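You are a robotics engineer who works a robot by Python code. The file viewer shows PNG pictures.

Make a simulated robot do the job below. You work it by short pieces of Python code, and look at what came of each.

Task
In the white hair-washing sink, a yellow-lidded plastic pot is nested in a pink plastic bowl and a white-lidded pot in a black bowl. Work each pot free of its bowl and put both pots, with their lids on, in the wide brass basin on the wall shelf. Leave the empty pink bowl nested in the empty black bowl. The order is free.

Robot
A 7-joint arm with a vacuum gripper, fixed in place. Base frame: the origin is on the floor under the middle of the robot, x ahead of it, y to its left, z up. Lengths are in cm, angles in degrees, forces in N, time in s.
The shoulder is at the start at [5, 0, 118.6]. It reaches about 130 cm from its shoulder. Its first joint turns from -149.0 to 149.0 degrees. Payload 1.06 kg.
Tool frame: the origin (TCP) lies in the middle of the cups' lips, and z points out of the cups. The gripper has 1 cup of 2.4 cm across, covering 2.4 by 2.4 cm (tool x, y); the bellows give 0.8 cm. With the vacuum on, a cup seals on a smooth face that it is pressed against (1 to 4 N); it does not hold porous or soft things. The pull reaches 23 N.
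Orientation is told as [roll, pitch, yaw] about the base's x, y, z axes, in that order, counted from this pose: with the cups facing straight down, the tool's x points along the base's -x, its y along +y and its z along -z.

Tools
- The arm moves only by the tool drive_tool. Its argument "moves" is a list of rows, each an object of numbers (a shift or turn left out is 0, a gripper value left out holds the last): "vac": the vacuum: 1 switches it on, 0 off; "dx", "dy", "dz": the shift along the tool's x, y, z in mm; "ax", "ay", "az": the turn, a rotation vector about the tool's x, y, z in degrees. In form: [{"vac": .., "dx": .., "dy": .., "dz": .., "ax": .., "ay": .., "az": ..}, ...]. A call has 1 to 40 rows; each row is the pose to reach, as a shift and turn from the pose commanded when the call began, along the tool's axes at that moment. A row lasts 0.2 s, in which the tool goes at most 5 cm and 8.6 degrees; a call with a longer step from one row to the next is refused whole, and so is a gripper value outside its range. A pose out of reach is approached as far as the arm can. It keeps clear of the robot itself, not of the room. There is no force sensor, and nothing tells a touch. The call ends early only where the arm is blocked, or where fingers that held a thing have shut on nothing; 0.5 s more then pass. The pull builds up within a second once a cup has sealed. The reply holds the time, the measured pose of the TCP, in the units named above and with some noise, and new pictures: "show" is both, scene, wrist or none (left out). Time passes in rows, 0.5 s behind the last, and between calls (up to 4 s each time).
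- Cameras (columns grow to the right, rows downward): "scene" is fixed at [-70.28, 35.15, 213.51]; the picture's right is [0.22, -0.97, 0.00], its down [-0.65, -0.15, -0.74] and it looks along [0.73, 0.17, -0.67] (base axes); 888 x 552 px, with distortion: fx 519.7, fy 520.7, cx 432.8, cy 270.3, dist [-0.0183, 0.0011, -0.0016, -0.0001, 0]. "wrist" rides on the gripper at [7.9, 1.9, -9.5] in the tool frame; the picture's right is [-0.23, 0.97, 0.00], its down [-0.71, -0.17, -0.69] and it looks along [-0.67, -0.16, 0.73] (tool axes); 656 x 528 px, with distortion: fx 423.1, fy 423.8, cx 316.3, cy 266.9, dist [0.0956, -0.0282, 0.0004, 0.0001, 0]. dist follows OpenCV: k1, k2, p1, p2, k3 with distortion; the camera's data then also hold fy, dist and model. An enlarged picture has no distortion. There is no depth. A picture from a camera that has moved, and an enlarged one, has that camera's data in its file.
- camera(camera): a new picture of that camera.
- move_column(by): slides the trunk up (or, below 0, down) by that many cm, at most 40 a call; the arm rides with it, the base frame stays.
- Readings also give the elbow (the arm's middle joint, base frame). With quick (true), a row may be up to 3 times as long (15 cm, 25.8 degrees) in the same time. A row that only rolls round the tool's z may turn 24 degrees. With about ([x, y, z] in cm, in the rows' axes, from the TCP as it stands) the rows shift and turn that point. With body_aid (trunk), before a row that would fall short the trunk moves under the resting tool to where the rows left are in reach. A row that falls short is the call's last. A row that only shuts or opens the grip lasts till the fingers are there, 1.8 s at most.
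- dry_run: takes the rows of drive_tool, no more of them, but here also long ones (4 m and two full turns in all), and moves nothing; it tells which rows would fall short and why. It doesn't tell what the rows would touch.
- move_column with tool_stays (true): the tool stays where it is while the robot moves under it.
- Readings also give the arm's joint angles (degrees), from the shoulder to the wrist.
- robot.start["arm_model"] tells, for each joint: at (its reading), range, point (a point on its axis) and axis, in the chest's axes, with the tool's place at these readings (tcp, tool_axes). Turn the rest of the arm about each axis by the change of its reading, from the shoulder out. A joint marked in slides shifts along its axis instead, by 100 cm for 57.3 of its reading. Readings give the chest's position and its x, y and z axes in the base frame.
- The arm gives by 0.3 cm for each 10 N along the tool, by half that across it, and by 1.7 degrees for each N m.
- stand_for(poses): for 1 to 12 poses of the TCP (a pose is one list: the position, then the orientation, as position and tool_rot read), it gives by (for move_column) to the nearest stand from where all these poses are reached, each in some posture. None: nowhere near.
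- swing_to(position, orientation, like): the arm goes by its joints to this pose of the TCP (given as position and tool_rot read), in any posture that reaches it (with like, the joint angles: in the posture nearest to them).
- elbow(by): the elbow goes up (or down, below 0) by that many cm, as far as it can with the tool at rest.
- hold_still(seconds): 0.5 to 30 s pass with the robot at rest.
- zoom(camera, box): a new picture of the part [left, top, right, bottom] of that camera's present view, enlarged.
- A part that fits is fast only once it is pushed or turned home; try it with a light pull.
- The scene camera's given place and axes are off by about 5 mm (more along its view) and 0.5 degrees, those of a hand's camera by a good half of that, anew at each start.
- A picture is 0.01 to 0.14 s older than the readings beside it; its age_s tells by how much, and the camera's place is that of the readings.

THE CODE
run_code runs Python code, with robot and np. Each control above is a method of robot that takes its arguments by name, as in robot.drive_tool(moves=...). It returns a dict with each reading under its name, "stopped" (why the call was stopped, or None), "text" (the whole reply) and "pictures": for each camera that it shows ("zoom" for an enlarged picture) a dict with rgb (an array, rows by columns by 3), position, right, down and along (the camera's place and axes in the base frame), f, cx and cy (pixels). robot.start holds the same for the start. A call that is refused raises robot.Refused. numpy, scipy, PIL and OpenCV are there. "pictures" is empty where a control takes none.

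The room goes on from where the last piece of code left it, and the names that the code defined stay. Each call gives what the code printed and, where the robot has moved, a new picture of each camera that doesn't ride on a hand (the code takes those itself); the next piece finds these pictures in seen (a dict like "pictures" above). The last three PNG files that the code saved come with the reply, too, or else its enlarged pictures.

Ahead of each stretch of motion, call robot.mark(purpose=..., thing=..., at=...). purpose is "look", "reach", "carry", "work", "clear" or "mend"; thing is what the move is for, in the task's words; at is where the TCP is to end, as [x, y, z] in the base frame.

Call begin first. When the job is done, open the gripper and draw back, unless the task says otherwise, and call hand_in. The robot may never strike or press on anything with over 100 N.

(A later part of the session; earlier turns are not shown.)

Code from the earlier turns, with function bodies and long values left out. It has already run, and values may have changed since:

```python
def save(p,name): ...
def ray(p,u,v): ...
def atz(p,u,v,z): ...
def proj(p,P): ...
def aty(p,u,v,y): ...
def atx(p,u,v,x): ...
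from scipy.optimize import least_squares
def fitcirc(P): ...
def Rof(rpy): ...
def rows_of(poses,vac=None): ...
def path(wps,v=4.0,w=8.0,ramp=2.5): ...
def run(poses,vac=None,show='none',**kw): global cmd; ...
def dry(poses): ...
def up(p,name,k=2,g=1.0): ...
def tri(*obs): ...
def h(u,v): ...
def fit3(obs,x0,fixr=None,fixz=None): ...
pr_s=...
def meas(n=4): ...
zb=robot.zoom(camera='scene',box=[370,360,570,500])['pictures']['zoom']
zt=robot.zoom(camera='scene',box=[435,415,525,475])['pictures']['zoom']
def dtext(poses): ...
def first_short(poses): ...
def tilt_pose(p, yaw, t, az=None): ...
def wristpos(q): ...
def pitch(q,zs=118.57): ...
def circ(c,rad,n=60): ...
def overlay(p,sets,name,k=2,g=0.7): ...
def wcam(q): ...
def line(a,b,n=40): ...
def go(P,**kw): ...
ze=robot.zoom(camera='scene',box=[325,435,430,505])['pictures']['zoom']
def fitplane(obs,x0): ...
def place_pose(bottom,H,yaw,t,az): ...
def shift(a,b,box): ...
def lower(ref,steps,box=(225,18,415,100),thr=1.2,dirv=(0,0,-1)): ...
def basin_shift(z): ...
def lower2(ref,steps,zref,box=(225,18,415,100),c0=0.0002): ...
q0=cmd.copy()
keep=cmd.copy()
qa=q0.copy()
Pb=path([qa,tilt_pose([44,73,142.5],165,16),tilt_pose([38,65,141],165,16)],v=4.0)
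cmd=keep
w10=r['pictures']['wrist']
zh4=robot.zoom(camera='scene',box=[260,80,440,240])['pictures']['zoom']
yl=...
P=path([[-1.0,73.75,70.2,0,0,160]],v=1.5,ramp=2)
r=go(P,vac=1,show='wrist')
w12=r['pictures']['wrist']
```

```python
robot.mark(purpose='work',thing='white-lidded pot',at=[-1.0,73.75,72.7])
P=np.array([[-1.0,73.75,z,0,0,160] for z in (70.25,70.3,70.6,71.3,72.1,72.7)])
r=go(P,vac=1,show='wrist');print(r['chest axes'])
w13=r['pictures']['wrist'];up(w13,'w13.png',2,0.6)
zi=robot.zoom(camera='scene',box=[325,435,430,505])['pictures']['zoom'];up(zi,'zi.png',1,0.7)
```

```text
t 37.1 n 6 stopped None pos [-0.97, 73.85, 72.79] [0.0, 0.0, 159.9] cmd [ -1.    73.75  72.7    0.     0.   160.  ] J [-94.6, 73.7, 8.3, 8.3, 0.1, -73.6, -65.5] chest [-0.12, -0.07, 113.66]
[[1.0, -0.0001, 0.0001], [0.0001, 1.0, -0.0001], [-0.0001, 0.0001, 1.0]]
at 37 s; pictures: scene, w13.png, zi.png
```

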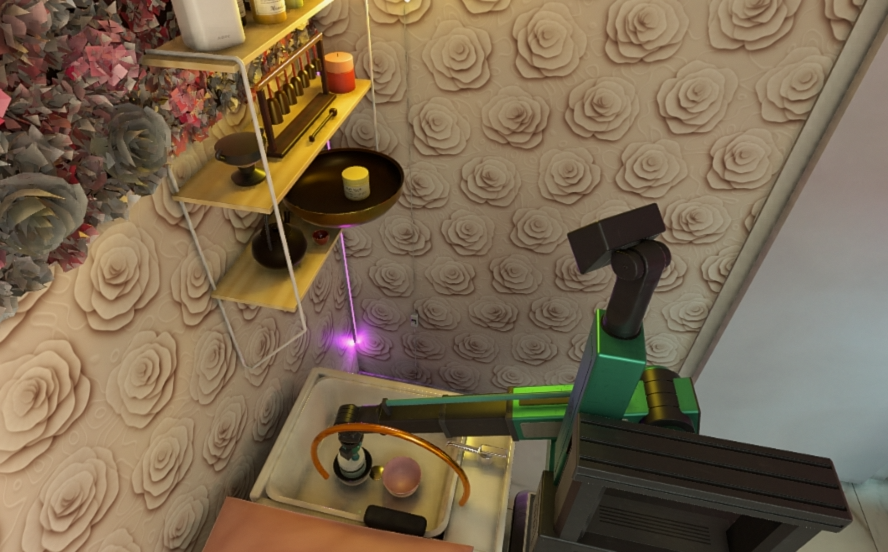

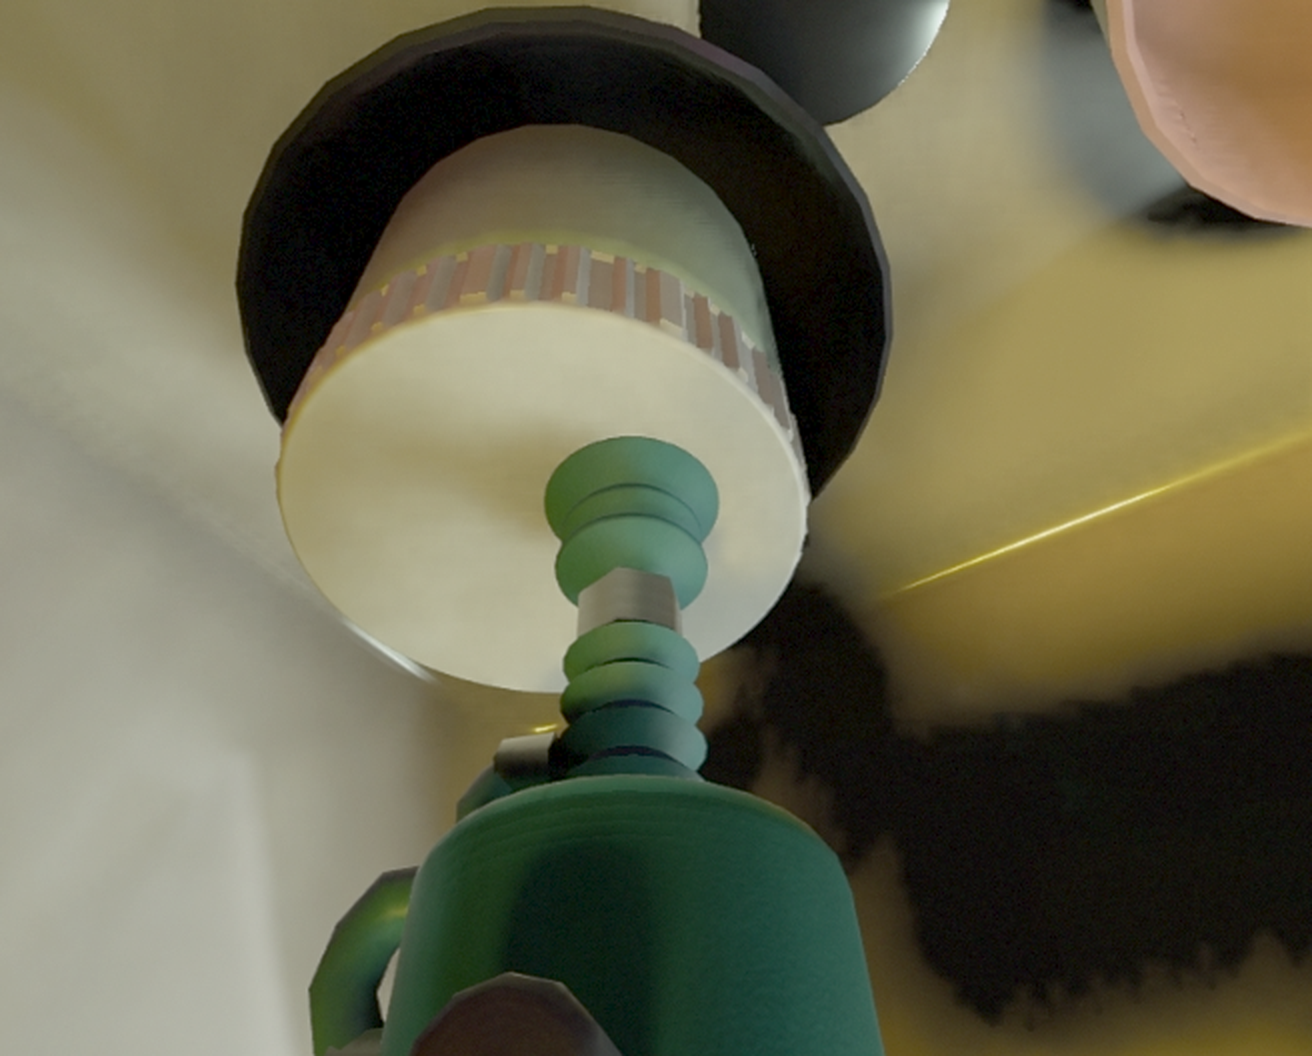

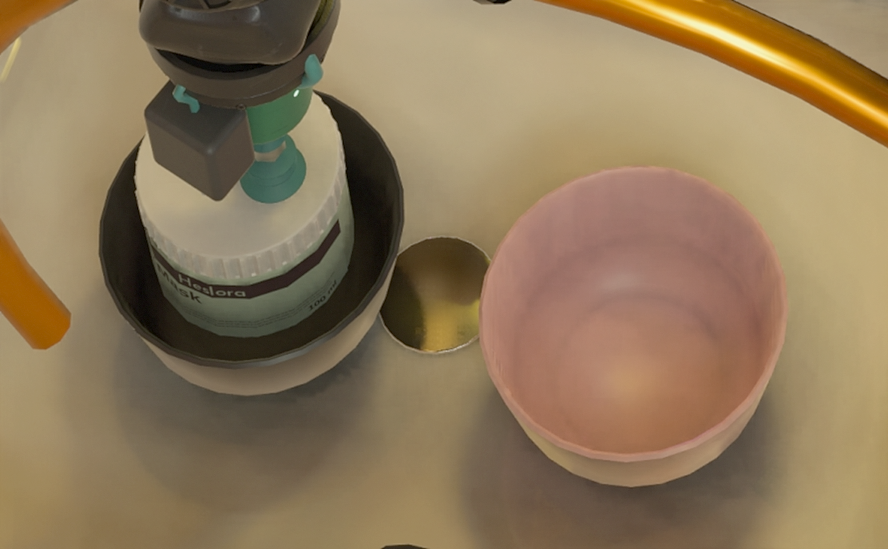

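```python
tcp=np.array(r['position'])
wl=[h(*q) for q in [(279,480),(300,405),(360,345),(450,309),(540,302),(630,316),(720,362),(785,440),(805,520),(780,595),(730,648),(540,691),(440,671),(350,620),(295,545)]]
c,rr,e=fitcirc([atz(w13,*q,tcp[2]) for q in wl]);print('lid',c-tcp[:2],rr,e)
wb=[h(*q) for q in [(420,180),(460,148),(510,129),(560,124),(610,130),(660,150),(700,180),(730,215)]]
wbs=[(165,303),(190,323),(220,334),(255,337),(290,328),(320,309),(342,282)]
for H in (6,6.5,7): 
    c2,r2,e2=fitcirc([atz(w13,*q,tcp[2]-H) for q in wb]);c3,r3,e3=fitcirc([atz(zi,*q,72.45-H) for q in wbs])
    print(H,c2-c,round(r2,2),c3-[-1.45,75.15],round(r3,2))
def wpose(bottom,t,az,H=6.7):
    q=tilt_pose(bottom,160,t,az);off=Rof([0,0,160]).T@np.array([0,1.45,-H]);q[:3]=np.array(bottom)-Rof(q[3:])@off;return q
def wbottom(q,H=6.7): return q[:3]+Rof(q[3:])@Rof([0,0,160]).T@np.array([0,1.45,-H])
qC=wpose([39.8,85.2,131.3],13,95)
P=path([[-0.8,73.7,79,0,0,160],[8,68,98,0,0,160],tilt_pose([23,60,125],160,8),tilt_pose([32,61,141],160,16),tilt_pose([36.5,67,146.7],160,16),tilt_pose([39.3,77,146.3],160,16,78),tilt_pose([39.9,81.3,141],160,14,90),qC],v=4.0)
for q in P:
    b=wbottom(q);print(q[:3],'bottom',b,'r',round(np.hypot(b[0]-44.3,b[1]-86.8),1),'dY',round(np.hypot(b[0]-48.6,b[1]-85),1),'wrist',wristpos(q))
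print(len(P),dtext(P))
```

```text
lid [0.18 1.39] 3.82713061969303 0.029296911858711108
6 [ 0.09 -0.07] 3.73 [0.38 0.32] 4.06
6.5 [-0.13  0.13] 3.85 [0.62 0.46] 4.08
7 [-0.34  0.32] 3.97 [0.85 0.6 ] 4.09
[-1.   73.75 73.49] bottom [-1.   75.2  66.79] r 46.8 dY 50.6 wrist [-1.   73.75 92.79]
[-0.94 73.74 75.88] bottom [-0.94 75.19 69.18] r 46.7 dY 50.5 wrist [-0.94 73.74 95.18]
[-0.73 73.67 79.85] bottom [-0.73 75.12 73.15] r 46.5 dY 50.3 wrist [-0.73 73.67 99.15]
[ 0.18 73.11 83.66] bottom [ 0.18 74.56 76.96] r 45.8 dY 49.5 wrist [  0.18  73.11 102.96]
[ 1.72 72.08 87.17] bottom [ 1.72 73.53 80.47] r 44.6 dY 48.3 wrist [  1.72  72.08 106.47]
[ 3.58 70.83 90.46] bottom [ 3.58 72.28 83.76] r 43.2 dY 46.8 wrist [  3.58  70.83 109.76]
[ 5.54 69.54 93.66] bottom [ 5.54 70.99 86.96] r 41.9 dY 45.3 wrist [  5.54  69.54 112.96]
[ 7.44 68.34 96.94] bottom [ 7.44 69.79 90.24] r 40.6 dY 43.9 wrist [  7.44  68.34 116.24]
[  9.19  67.25 100.34] bottom [ 9.2  68.71 93.64] r 39.5 dY 42.6 wrist [  9.19  67.22 119.64]
[ 10.96  66.03 103.68] bottom [10.98 67.54 96.99] r 38.5 dY 41.5 wrist [ 10.92  65.85 122.98]
[ 12.77  64.74 106.98] bottom [ 12.8   66.33 100.31] r 37.6 dY 40.4 wrist [ 12.66  64.32 126.27]
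[ 14.6   63.45 110.26] bottom [ 14.67  65.15 103.62] r 36.7 dY 39.3 wrist [ 14.4   62.71 129.54]
[ 16.48  62.24 113.55] bottom [ 16.58  64.08 106.95] r 35.8 dY 38.2 wrist [ 16.17  61.12 132.82]
[ 18.38  61.21 116.88] bottom [ 18.53  63.19 110.32] r 35.0 dY 37.1 wrist [ 17.95  59.67 136.11]
[ 20.32  60.44 120.26] bottom [ 20.51  62.57 113.75] r 34.0 dY 35.9 wrist [ 19.75  58.46 139.45]
[ 22.27  60.03 123.7 ] bottom [ 22.52  62.31 117.24] r 32.8 dY 34.6 wrist [ 21.55  57.62 142.83]
[ 24.19  60.02 127.18] bottom [ 24.5   62.45 120.78] r 31.4 dY 33.0 wrist [ 23.29  57.14 146.24]
[ 26.06  60.11 130.68] bottom [ 26.48  62.75 124.37] r 29.9 dY 31.4 wrist [ 24.84  56.63 149.63]
[ 27.94  60.3  134.18] bottom [ 28.48  63.14 127.97] r 28.5 dY 29.7 wrist [ 26.33  56.18 152.97]
[ 29.88  60.58 137.64] bottom [ 30.54  63.6  131.52] r 27.0 dY 28.0 wrist [ 27.93  55.94 156.27]
[ 31.99  61.   140.98] bottom [ 32.71  64.09 134.91] r 25.5 dY 26.3 wrist [ 29.83  56.13 159.53]
[ 33.95  62.6  143.99] bottom [ 34.7   65.69 137.92] r 23.2 dY 23.8 wrist [ 31.74  57.76 162.55]
[ 35.69  65.35 146.25] bottom [ 36.45  68.43 140.17] r 20.0 dY 20.6 wrist [ 33.43  60.53 164.8 ]
[ 37.25  68.92 146.68] bottom [ 37.98  72.01 140.61] r 16.1 dY 16.8 wrist [ 35.08  64.08 165.24]
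[ 38.37  72.73 146.57] bottom [ 38.96  75.87 140.51] r 12.2 dY 13.3 wrist [ 36.63  67.74 165.14]
[ 39.23  76.61 146.34] bottom [ 39.62  79.8  140.29] r 8.4 dY 10.4 wrist [ 38.06  71.42 164.89]
[ 39.72  79.65 144.09] bottom [ 39.89  82.79 138.  ] r 6.0 dY 9.0 wrist [ 39.21  74.63 162.72]
[ 39.91  81.47 140.57] bottom [ 39.89  84.49 134.41] r 5.0 dY 8.7 wrist [ 39.96  76.85 159.31]
[ 39.93  82.15 138.29] bottom [ 39.82  85.09 132.09] r 4.8 dY 8.8 wrist [ 40.24  77.75 157.08]
[ 39.93  82.29 137.5 ] bottom [ 39.8  85.2 131.3] r 4.8 dY 8.8 wrist [ 40.31  77.96 156.31]
30 every row is in reach
at 37 s; pictures: scene
```

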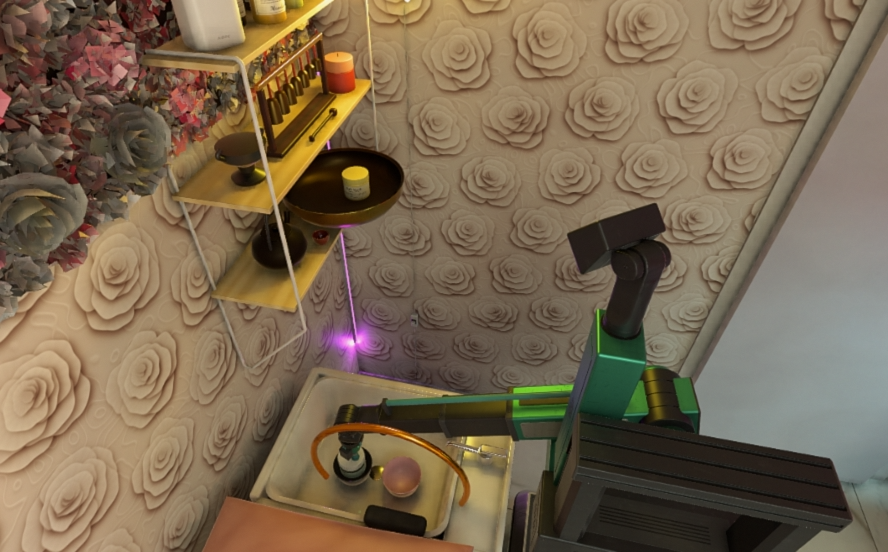

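```python
qC=wpose([39.6,85.3,131.1],13,95)
P=path([[-0.8,73.7,79,0,0,160],[8,68,98,0,0,160],tilt_pose([23,60,125],160,8),tilt_pose([31.5,60.3,141],160,16),tilt_pose([36.3,66.7,146.7],160,16),tilt_pose([39.1,77,146.3],160,16,78),tilt_pose([39.7,81.3,141],160,14,90),qC],v=3.8,ramp=3)
robot.mark(purpose='carry',thing='white-lidded pot',at=[39.7,82.4,136.4])
r=go(P,vac=1,show='wrist');print(r['chest axes'])
w14=r['pictures']['wrist'];up(w14,'w14.png',1,0.55)
zh5=robot.zoom(camera='scene',box=[260,80,440,240])['pictures']['zoom'];up(zh5,'zh.png',2,0.55);print(basin_shift(zh5))
```

```text
t 44.2 n 33 stopped None pos [39.68, 82.35, 137.37] [-12.2, -5.6, 160.5] cmd [ 39.73  82.39 137.3  -11.82  -5.46 160.57] J [-65.8, 116.4, 13.6, 13.6, 6.6, -104.6, -91.8] chest [-0.12, -0.07, 113.66]
[[1.0, 0.0, 0.0], [0.0, 1.0, -0.0001], [0.0, 0.0001, 1.0]]
(array([-0.03, -0.05]), array([ 0.03, -0.07]), array([-4.02,  5.05]))
at 44 s; pictures: scene, w14.png, zh.png
```

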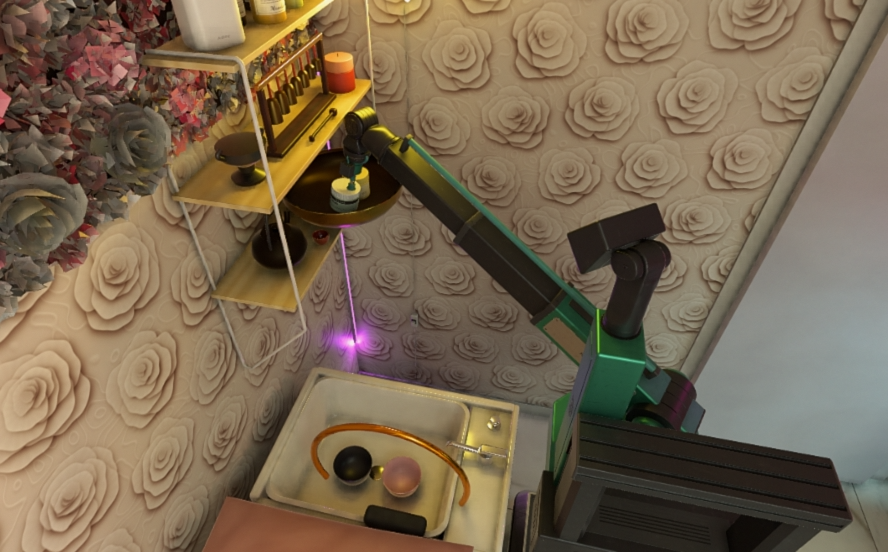

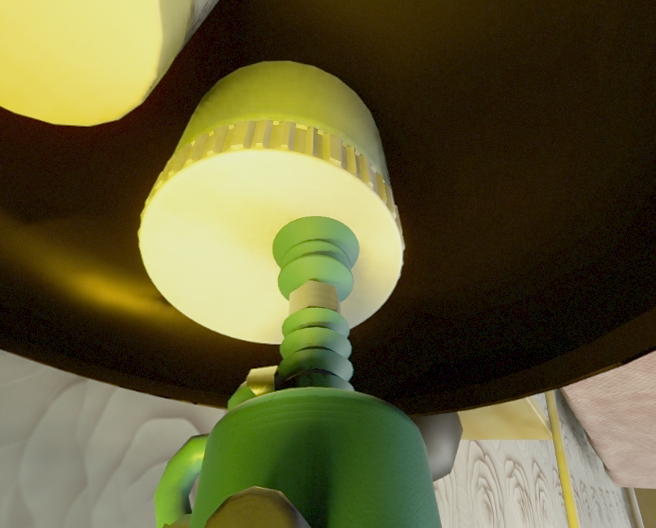

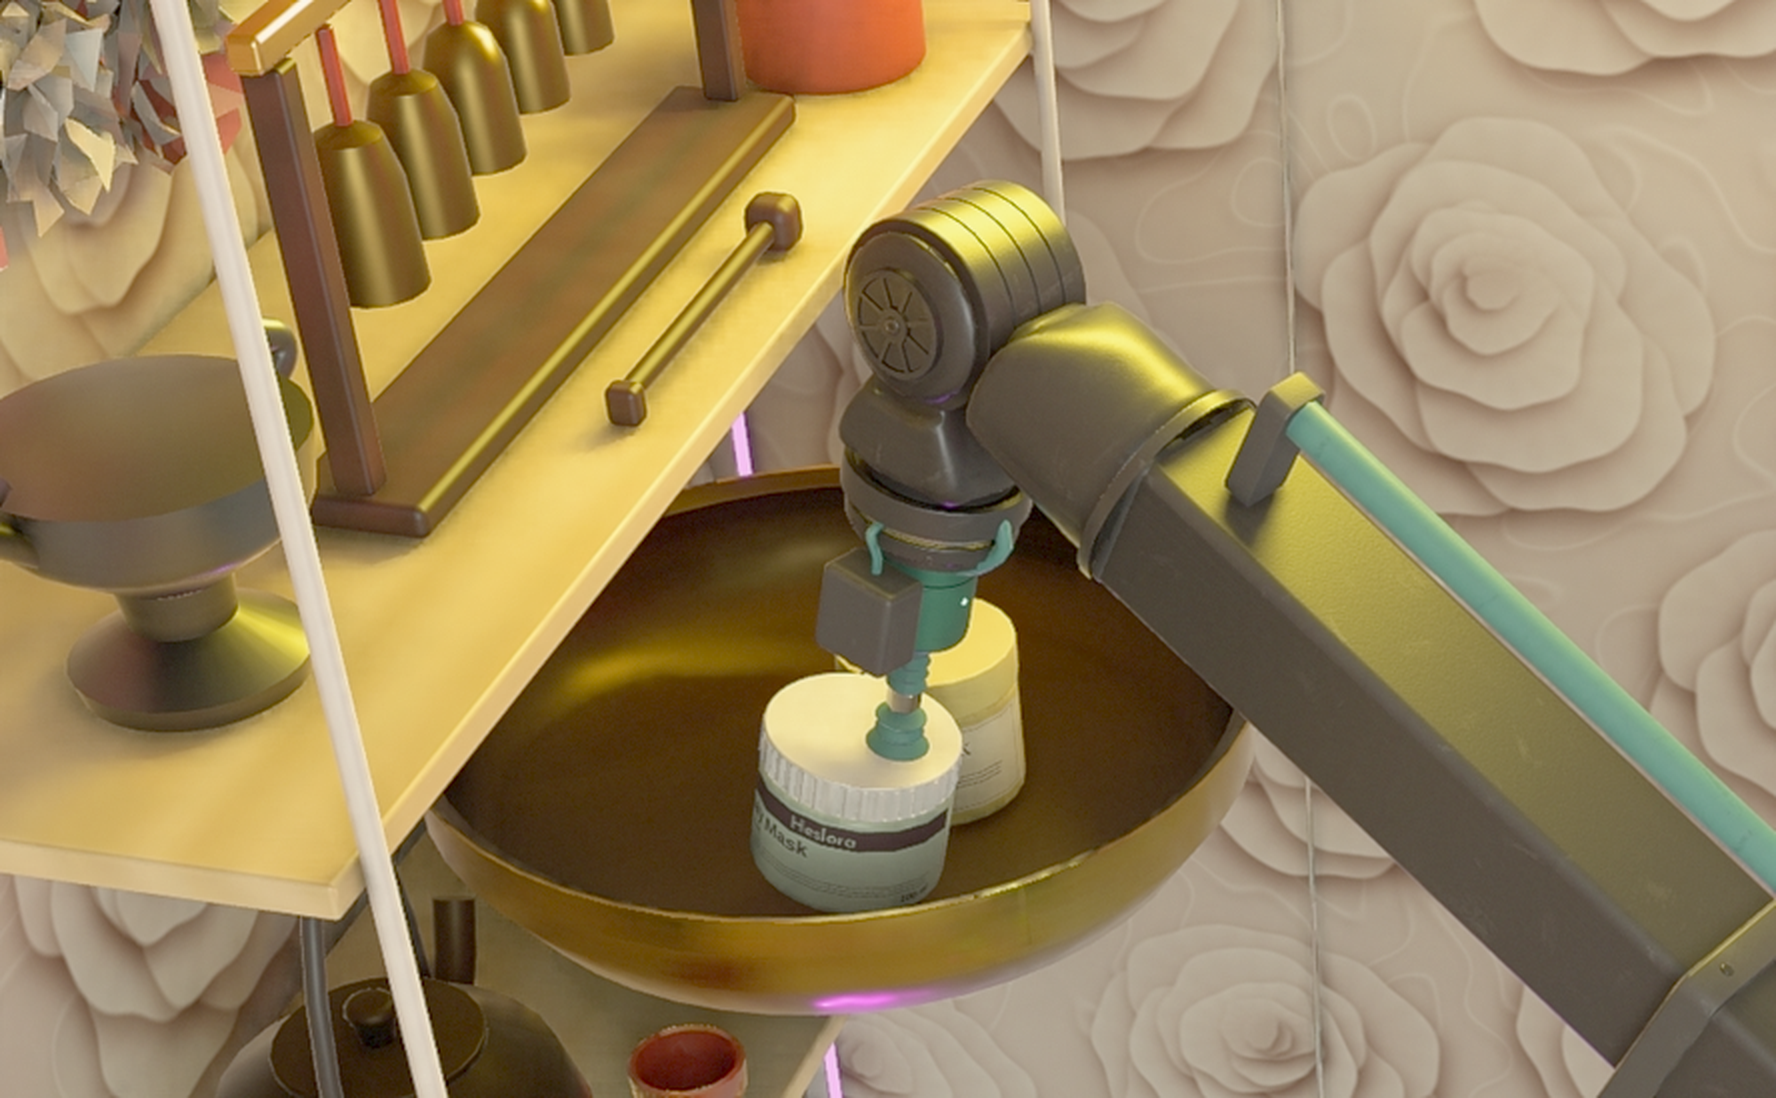

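```python
def lower2(ref,steps,zref,box,c0):
    for dz in steps:
        q=cmd.copy();q[2]-=dz
        r=run([(cmd+q)/2,q],vac=1,show='wrist');w=r['pictures']['wrist']
        z=robot.zoom(camera='scene',box=[260,80,440,240])['pictures']['zoom']
        b=shift(zref,z,(350,228,405,255))
        s1=shift(ref,w,box);s2=shift(ref,w,(275,225,355,325));lag=r['position'][2]-cmd[2];ca=r['chest axes'][2]
        print('   shift',s1,s2,'lag',round(lag,2),ca,'basin',b)
        if np.linalg.norm(s1)>0.7 or lag>0.25 or r['stopped'] or abs(b[1])>0.4 or ca[0]+ca[1]<c0-0.00015: print('contact');break
    return r,z
r,z=lower2(w14,[0.7,0.3,0.3,0.3,0.3],zh5,(190,50,380,150),0.0001)
up(z,'zh.png',1,0.55);up(r['pictures']['wrist'],'w15.png',1,0.55)
```

```text
t 44.9 n 2 stopped None pos [39.8, 82.34, 136.71] [-12.2, -5.5, 160.5] cmd [ 39.73  82.39 136.6  -11.82  -5.46 160.57] J [-65.7, 116.1, 13.5, 13.5, 6.6, -104.2, -91.9] chest [-0.11, -0.07, 113.66]
   shift [0.12 0.04] [-0.03 -0.03] lag 0.11 [0.0, 0.0001, 1.0] basin [ 0.   -0.01]
t 45.5 n 2 stopped None pos [39.72, 82.25, 136.31] [-12.2, -5.5, 160.5] cmd [ 39.73  82.39 136.3  -11.82  -5.46 160.57] J [-65.7, 115.9, 13.5, 13.5, 6.6, -104.1, -91.9] chest [-0.11, -0.07, 113.66]
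   shift [0.16 0.06] [-0.03 -0.04] lag 0.01 [0.0, 0.0001, 1.0] basin [ 0.   -0.01]
t 46.1 n 2 stopped None pos [39.67, 82.17, 136.14] [-12.3, -5.5, 160.5] cmd [ 39.73  82.39 136.   -11.82  -5.46 160.57] J [-65.7, 115.8, 13.4, 13.4, 6.6, -103.9, -92.0] chest [-0.13, -0.1, 113.67]
   shift [0.11 0.13] [-0.02  0.2 ] lag 0.14 [-0.0002, -0.0002, 1.0] basin [ 0.   -0.01]
contact
at 46 s; pictures: scene, zh.png, w15.png
```

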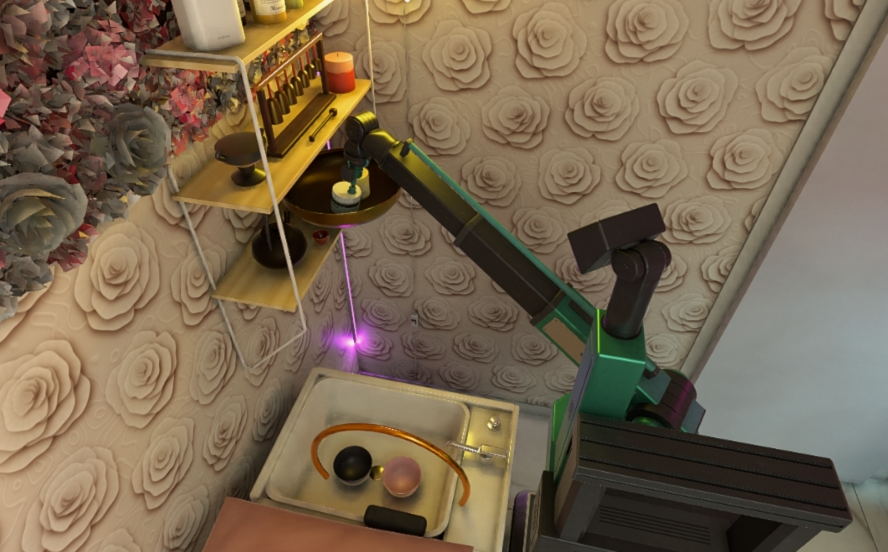

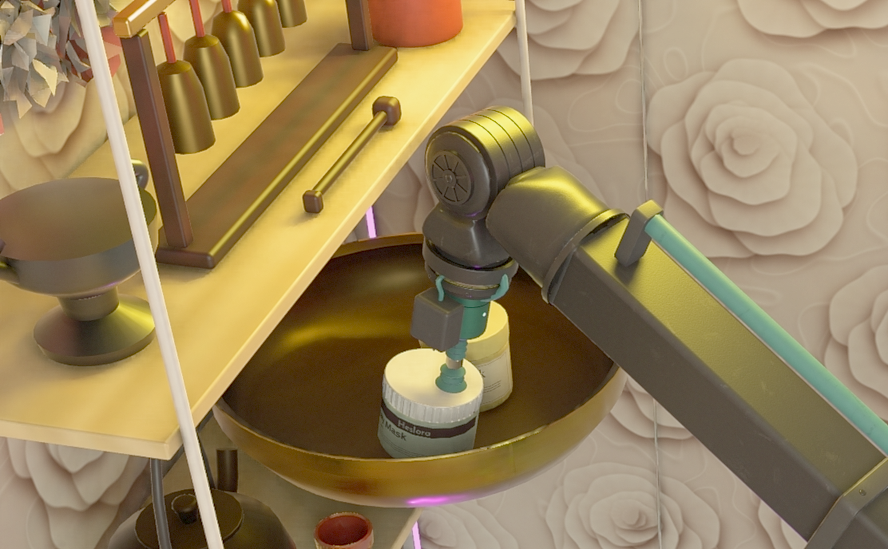

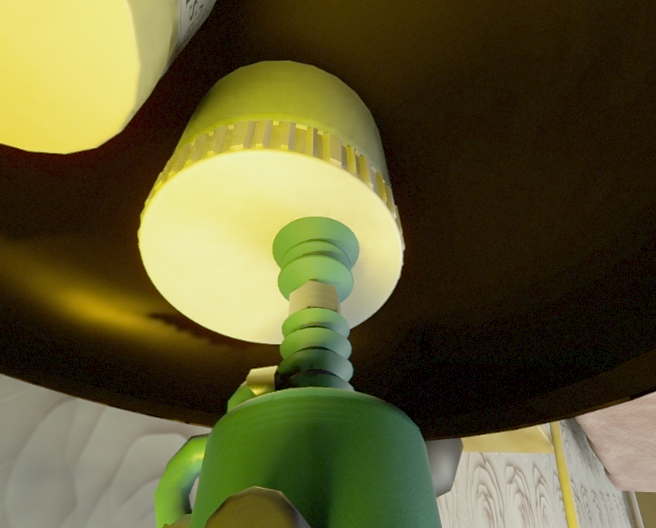

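```python
q0=cmd.copy();q0[2]=136.15
keep=cmd.copy();cmd=q0.copy()
qa=q0.copy();qa[:3]-=4*Rof(q0[3:])[:,2];qa[1]-=0.5
Pb=path([qa,tilt_pose([37.5,73,142.3],160,15),tilt_pose([33,65,140.5],160,16)],v=4.0)
cmd=keep
P=np.vstack([[q0]*4,Pb])
print(max(wristpos(q)[1] for q in P))
robot.mark(purpose='clear',thing='white-lidded pot',at=[33,65,140.5])
r=go(P,vac=0,show='wrist')
w16=r['pictures']['wrist'];up(w16,'w16.png',1,0.7)
zh6=robot.zoom(camera='scene',box=[260,80,440,240])['pictures']['zoom'];up(zh6,'zh.png',1,0.55);print(basin_shift(zh6))
zj=robot.zoom(camera='scene',box=[325,435,430,505])['pictures']['zoom'];up(zj,'zj.png',1,0.6)
```

```text
78.06040986888434
t 49.1 n 13 stopped None pos [32.92, 65.09, 140.32] [-16.1, 1.1, 159.8] cmd [ 33.    65.   140.5  -15.97   0.91 159.87] J [-66.8, 124.7, 9.0, 9.0, -0.2, -108.5, -93.3] chest [-0.11, -0.06, 113.66]
(array([ 0.01, -0.02]), array([ 0.04, -0.06]), array([-14,  14]))
at 49 s; pictures: scene, w16.png, zh.png, zj.png
```

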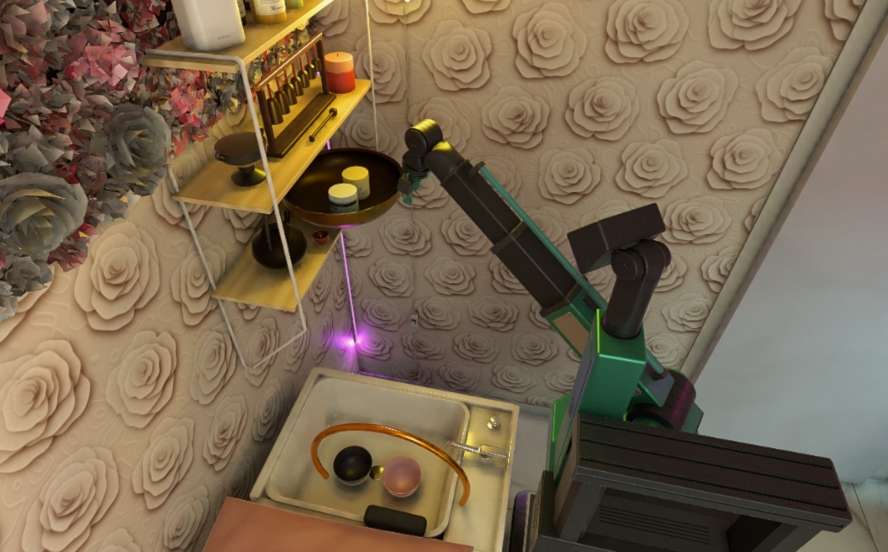

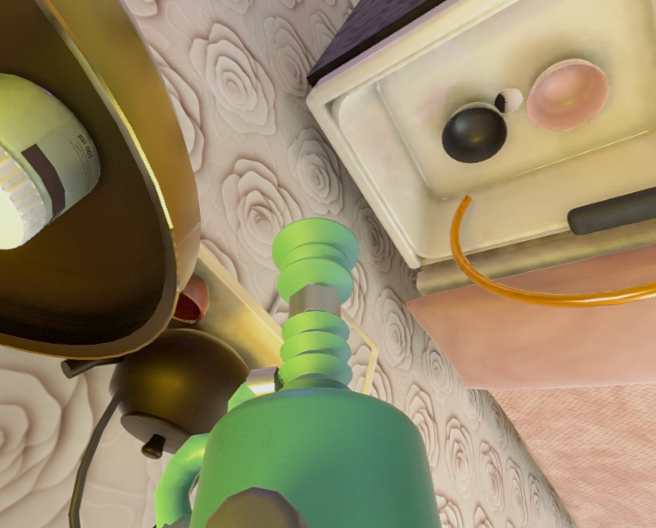

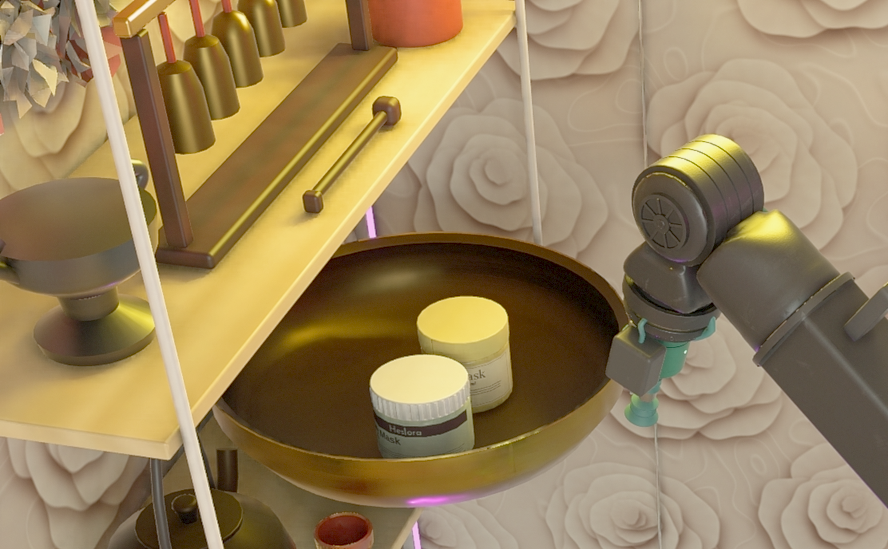

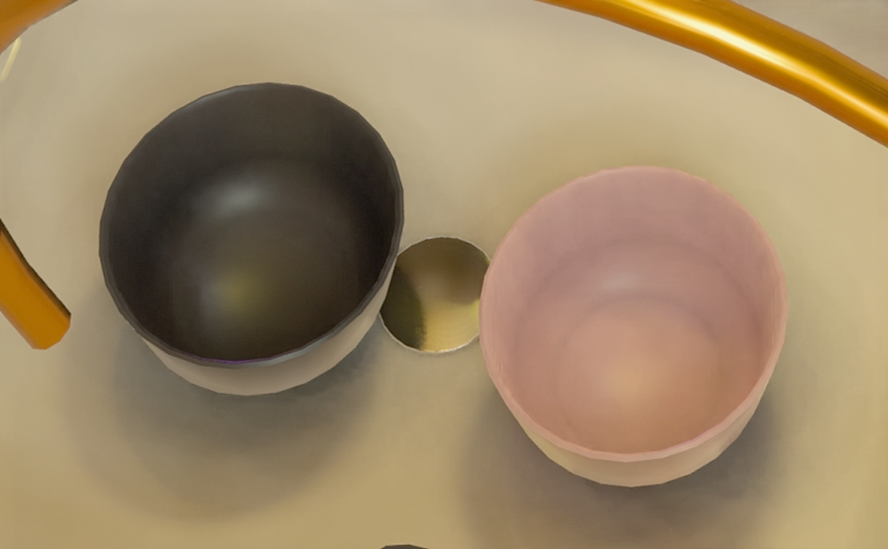

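```python
def armframe(tcp,zs):
    S=np.array([5,0,zs]);W=np.array(tcp)+[0,0,19.3];u=(W-S);L=np.linalg.norm(u);u/=L
    l=np.cross([0,0,1],u);l/=np.linalg.norm(l);n=np.cross(u,l);return S,u,l,n,L
S,u,l,n,L0=armframe([-1.2,60.1,81.5],118.57)
for name,pts in (('c1',[(1187,133),(1182,392),(1240,572)]),('c2',[(885,196),(865,402),(925,550)]),('inner',[(598,262),(590,412),(635,519)])):
    f=lambda x:(proj(zb,[S+u*x[0]-l*x[1]+n*x[2],S+u*x[0]+l*x[1]+n*x[2],S+u*x[0]+l*x[1]-n*x[2]])-np.array([h(*q) for q in pts])).ravel()
    s=least_squares(f,[40,5,5]);print(name,s.x,s.fun,'L',L0)
print('spout',[atx(zt,*q,3.9) for q in [(180,262),(300,292),(420,325)]],'lever top',[atx(zt,*q,3.9) for q in [(452,297),(690,345)]])
tap=np.vstack([line([3.9,46.7,82.2],[3.9,39,81],10),line([2.7,38.3,82.8],[2.7,31,83.5],10),line([5.1,38.3,82.8],[5.1,31,83.5],10)])
for tcp,zs in (([-1.1,60.1,63.0],107.3),([-1.1,61,63.0],107.6),([-1.0,75.2,63.5],107.3),([-1.0,75.2,63.5],113.7),([-1.0,75.2,66],107.3),([-1,73.75,70.3],113.7)):
    S,u,l,n,L=armframe(tcp,zs);D=tap-S;print(tcp,zs,'pitch',round(np.degrees(np.arcsin(u[2])),1),'L',round(L,1),np.c_[D@u,D@l,D@n][[0,9,10,19]].round(1).tolist())
```

```text
c1 [34.11  4.68  4.51] [-0.25 -3.63  0.02  0.37 -0.2  -3.63] L 62.977955667042735
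c2 [43.67  3.86  3.72] [-0.54 -4.61  0.45  0.31 -0.48 -4.5 ] L 62.977955667042735
inner [52.84  2.87  2.72] [ 3.99 -4.61 -3.28 -0.72 -1.22 -4.77] L 62.977955667042735
spout [array([ 3.9 , 46.88, 81.53]), array([ 3.9 , 43.15, 81.23]), array([ 3.9 , 39.42, 80.77])] lever top [array([ 3.9 , 38.57, 82.76]), array([ 3.9 , 31.4 , 82.84])]
[-1.1, 60.1, 63.0] 107.3 pitch -22.5 L 65.4 [[52.6, -3.6, -5.4], [46.0, -2.8, -9.4], [44.8, -1.6, -8.0], [37.8, -0.8, -10.1]]
[-1.1, 61, 63.0] 107.6 pitch -22.4 L 66.3 [[52.7, -3.6, -5.7], [46.1, -2.8, -9.7], [44.9, -1.5, -8.3], [37.9, -0.8, -10.4]]
[-1.0, 75.2, 63.5] 107.3 pitch -18.0 L 79.3 [[52.1, -2.6, -9.5], [45.2, -2.0, -13.0], [44.1, -0.8, -11.5], [36.9, -0.2, -13.0]]
[-1.0, 75.2, 63.5] 113.7 pitch -22.3 L 81.5 [[55.1, -2.6, -11.5], [48.5, -2.0, -15.5], [47.2, -0.8, -14.1], [40.2, -0.2, -16.2]]
[-1.0, 75.2, 66] 107.3 pitch -16.3 L 78.6 [[51.8, -2.6, -11.0], [44.8, -2.0, -14.3], [43.7, -0.8, -12.8], [36.5, -0.2, -14.1]]
[-1, 73.75, 70.3] 113.7 pitch -18.0 L 77.8 [[54.1, -2.7, -15.5], [47.2, -2.1, -19.0], [46.0, -0.8, -17.5], [38.9, -0.2, -19.1]]
at 49 s; pictures: none, as the robot has not moved
```

```python
robot.mark(purpose='reach',thing='pink bowl',at=[-1.1,60.5,63.2])
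c0=r['chest position'][2]
r=robot.move_column(by=-6.3);print(r['text'])
cmd[2]+=r['chest position'][2]-c0;print(cmd)
print(dtext(path([tilt_pose([24,62,120],160,9),[7,60.5,93,0,0,160],[-1.1,60.5,75,0,0,160],[-1.1,60.5,62.7,0,0,160]],v=4.3,ramp=3)))
P=path([tilt_pose([24,62,120],160,9),[7,60.5,93,0,0,160],[-1.1,60.5,75,0,0,160],[-1.1,60.5,65.5,0,0,160]],v=4.3,ramp=3)
r=go(P,vac=0,show='wrist')
if r:
    print(r['chest axes'])
    w17=r['pictures']['wrist'];overlay(w17,[circ([-1.1,60.05,68.4],5.8),circ([-1.1,60.05,63.4],3.0)],'w17.png')
    zk=robot.zoom(camera='scene',box=[370,380,520,505])['pictures']['zoom'];up(zk,'zk.png',1,0.6)
```

```text
time: 50.4
position: [32.88, 65.04, 134.19]
tool_rot: [-16.1, 1.1, 159.9]
joint angles: [-66.8, 124.7, 9.0, 9.0, -0.2, -108.5, -93.3]
elbow: [27.62, 52.44, 146.91]
trunk travel left (down, up): [-56.8, 14.2]
chest position: [-0.07, 0.07, 107.51]
chest axes: [[1.0, 0.0, 0.0001], [0.0, 1.0, -0.0001], [-0.0001, 0.0001, 1.0]]
[ 33.    65.   134.35 -15.97   0.91 159.87]
every row is in reach
t 55.2 n 22 stopped None pos [-1.22, 60.32, 65.22] [-0.1, 0.1, 159.8] cmd [ -1.1  60.5  65.5   0.    0.  160. ] J [-95.8, 69.2, 4.8, 4.8, -0.1, -69.2, -63.9] chest [-0.07, 0.08, 107.51]
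[[1.0, 0.0, 0.0001], [0.0, 1.0, -0.0001], [-0.0001, 0.0001, 1.0]]
at 55 s; pictures: scene, w17.png, zk.png
```

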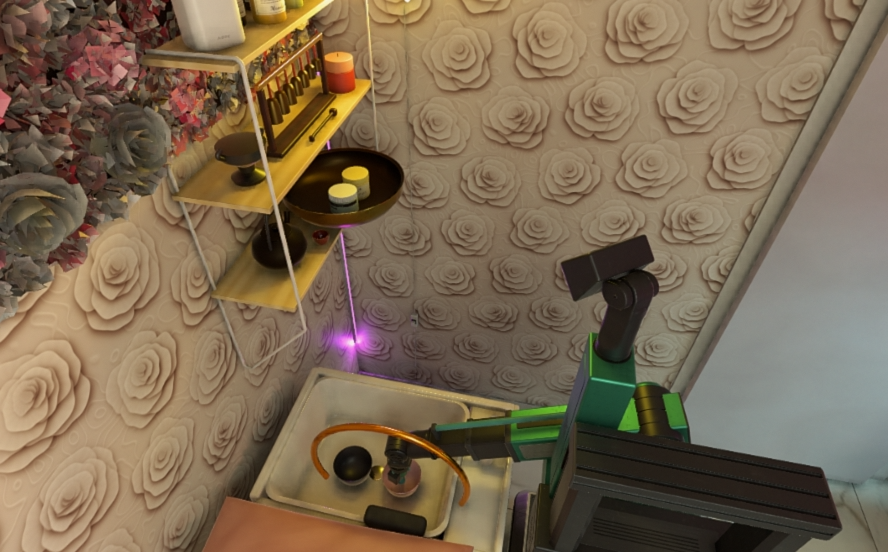

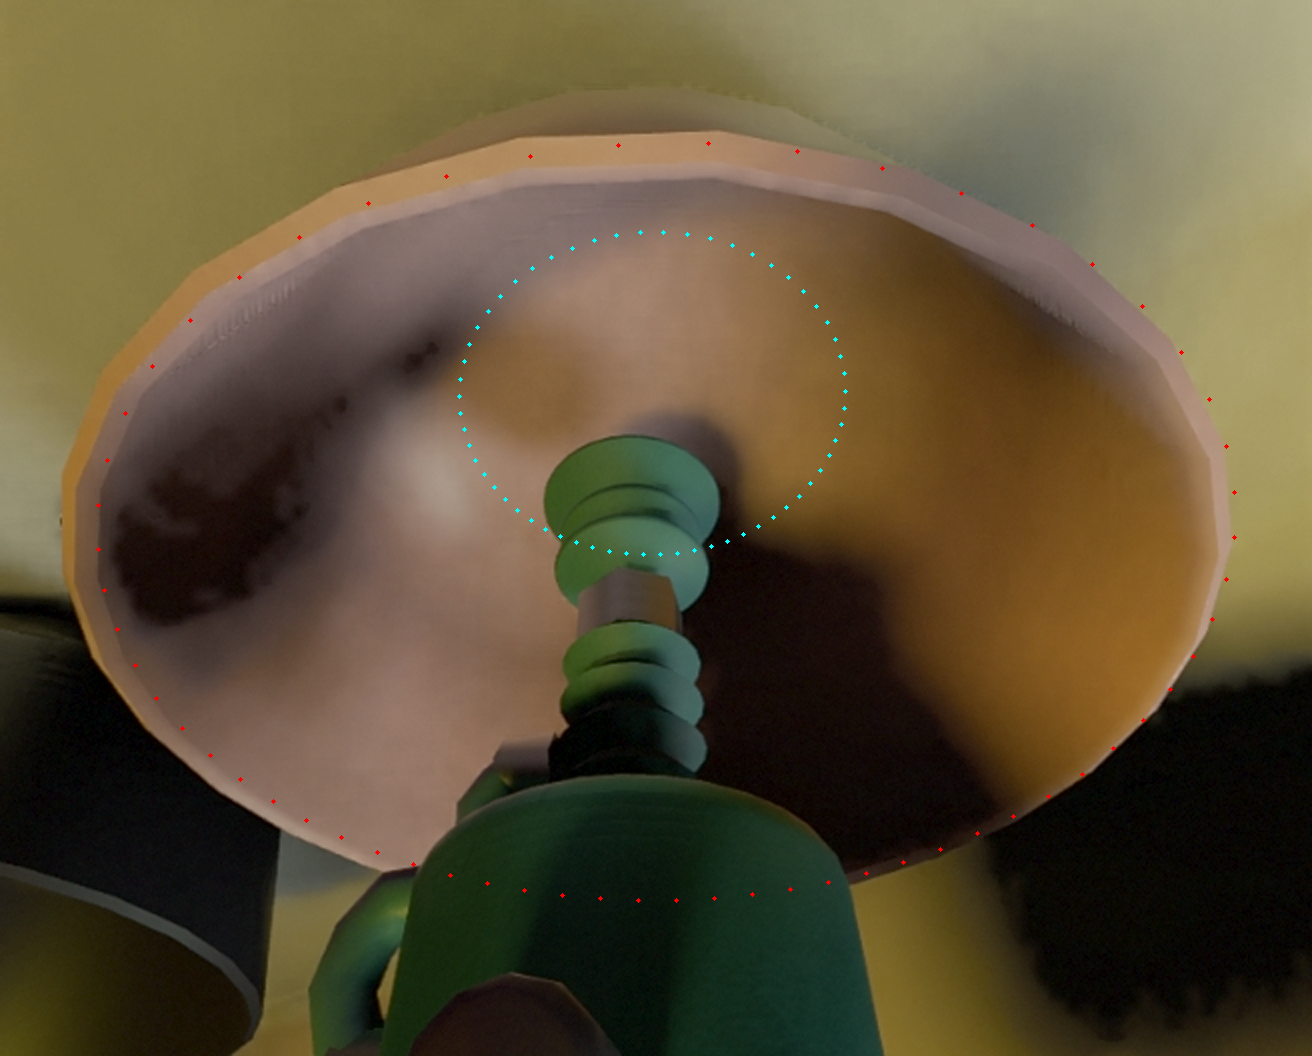

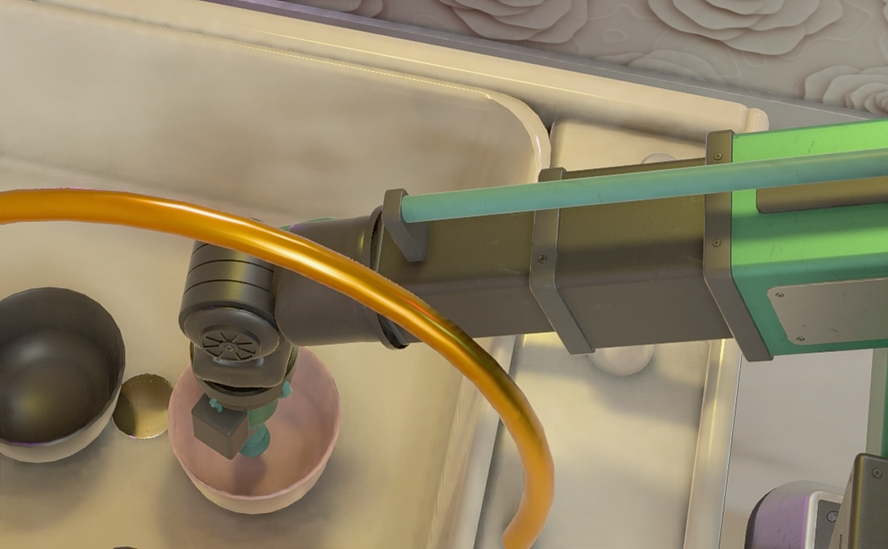

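```python
r=go(path([[-1.0,60.35,63.5,0,0,160]],v=0.9,ramp=2),vac=1);print(r['chest axes'][2])
for z in (63.2,62.9,62.65):
    if r['chest axes'][2][1]<=-0.0002: break
    r=go(np.array([[-1.0,60.35,z,0,0,160]]),vac=1);print(r['chest axes'][2])
w18=robot.camera(camera='wrist')['pictures']['wrist'];up(w18,'w18.png',2,0.7)
```

```text
t 56.5 n 5 stopped None pos [-1.03, 60.35, 63.29] [-0.1, 0.1, 159.8] cmd [ -1.    60.35  63.5    0.     0.   160.  ] J [-95.7, 67.7, 5.0, 5.0, -0.1, -67.6, -64.0] chest [-0.07, 0.05, 107.51]
[-0.0001, -0.0001, 1.0]
t 56.9 n 1 stopped None pos [-1.03, 60.35, 63.25] [-0.1, 0.0, 159.8] cmd [ -1.    60.35  63.2    0.     0.   160.  ] J [-95.7, 67.6, 5.0, 5.0, -0.1, -67.6, -64.0] chest [-0.07, 0.02, 107.52]
[-0.0001, -0.0004, 1.0]
at 57 s; pictures: scene, w18.png
```

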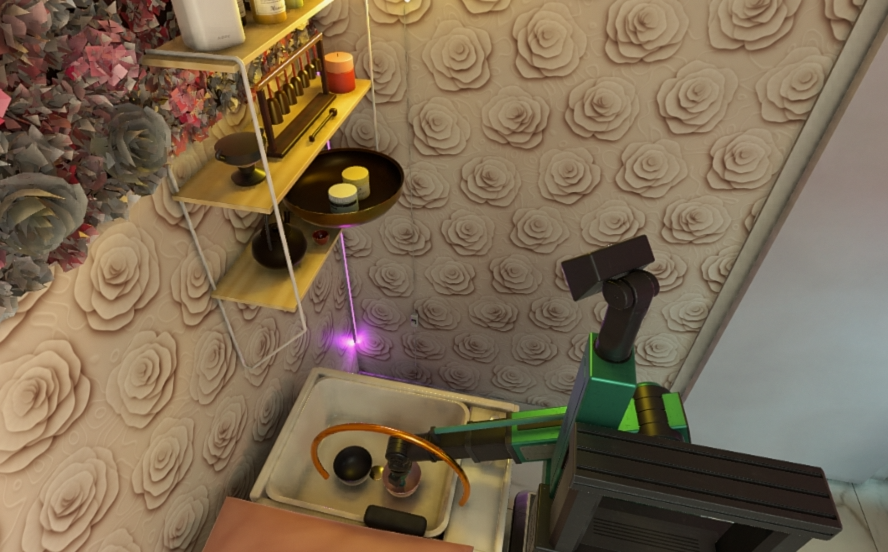

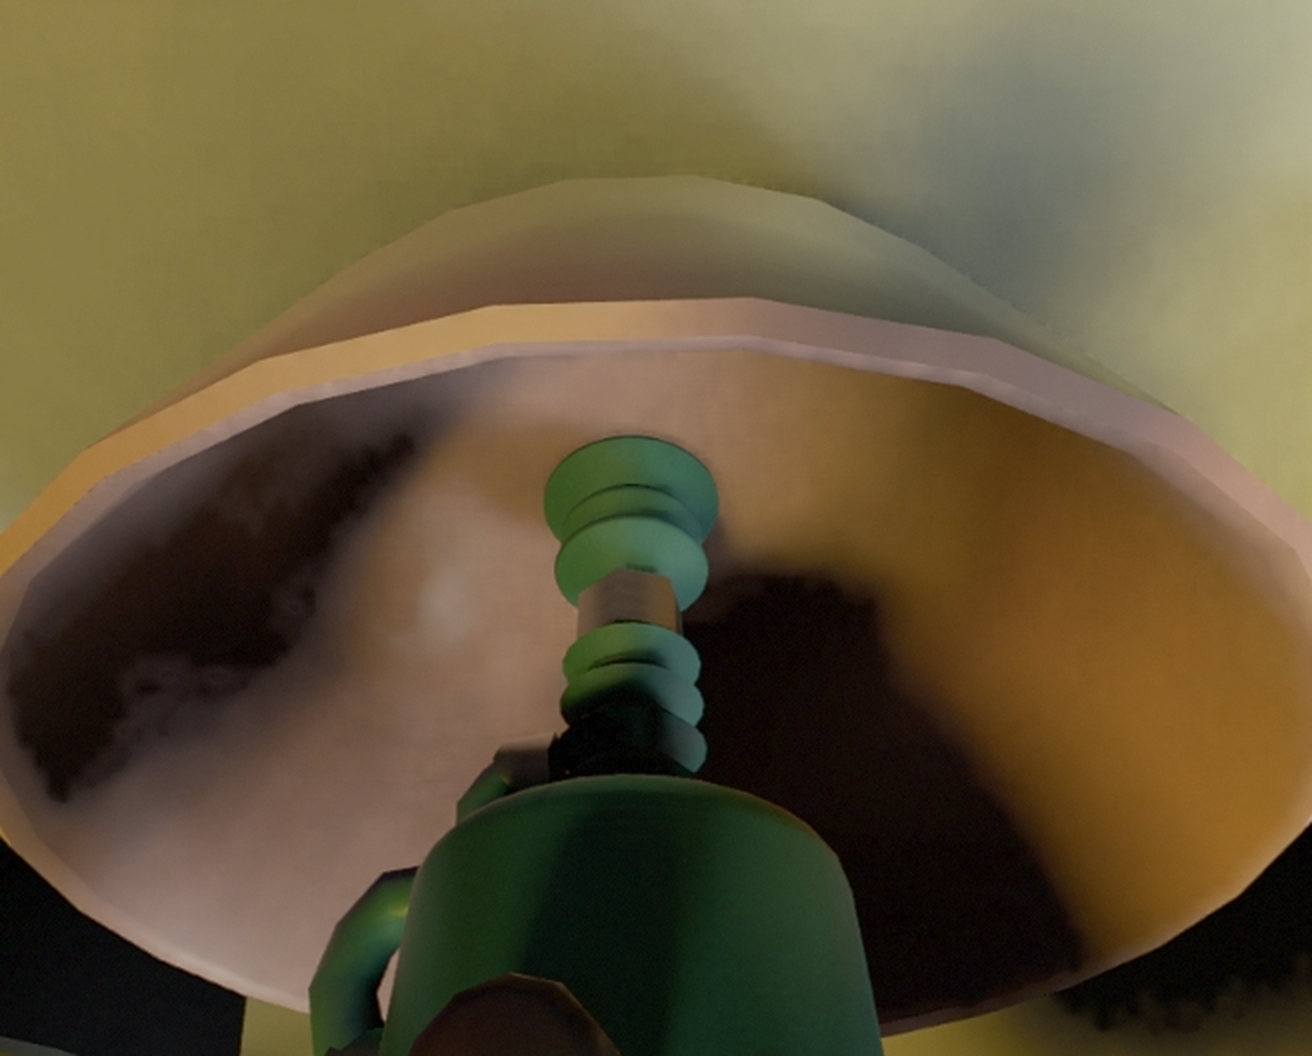

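```python
def shift2(a,b,box):
    return shift(a,b,box)
print('black moved px',shift(ze,zj,(95,230,135,320)),shift(ze,zj,(180,375,330,410)))
br_j=[(265,82),(328,97),(378,135),(402,190),(401,250),(376,305),(333,346),(258,368),(193,360),(138,331),(106,286),(98,240),(113,176),(158,121),(208,92)]
cb,rb,_=fitcirc([atz(zj,*q,68.1) for q in br_j]);cp,rp,_=fitcirc([atz(zj,*q,68.1) for q in pr_s]);print(cb,rb,cp,rp,cb-cp)
T=np.array([-1.0,60.35])+cb-cp
keep=cmd.copy();cmd[2]=63.45
Pb=path([[-1.0,60.5,68,0,0,160],[-1.0,64.5,71.2,0,0,160],[T[0],T[1]-3,71.2,0,0,160],[*T,69.3,0,0,160]],v=2.5)
cmd=keep
P=np.vstack([[[-1.0,60.35,63.3,0,0,160],[-1.0,60.35,63.45,0,0,160]],Pb])
robot.mark(purpose='carry',thing='pink bowl',at=[float(T[0]),float(T[1]),65.0])
r=go(P,vac=1,show='wrist');print(r['chest axes'][2])
w19=r['pictures']['wrist'];up(w19,'w19.png',2,0.6)
zl=robot.zoom(camera='scene',box=[310,425,415,495])['pictures']['zoom'];up(zl,'zl.png',1,0.6)
```

```text
black moved px [-1.31 -2.76] [-1.25 -3.76]
[-1.35 75.25] 5.833806171010964 [-1.45 60.09] 5.781616986309828 [ 0.09 15.16]
t 60.0 n 14 stopped None pos [-0.91, 75.46, 68.93] [0.0, 0.1, 159.8] cmd [ -0.91  75.51  69.3    0.     0.   160.  ] J [-94.5, 75.8, 8.6, 8.6, -0.1, -75.9, -65.3] chest [-0.07, 0.08, 107.51]
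[-0.0001, 0.0002, 1.0]
at 60 s; pictures: scene, w19.png, zl.png
```

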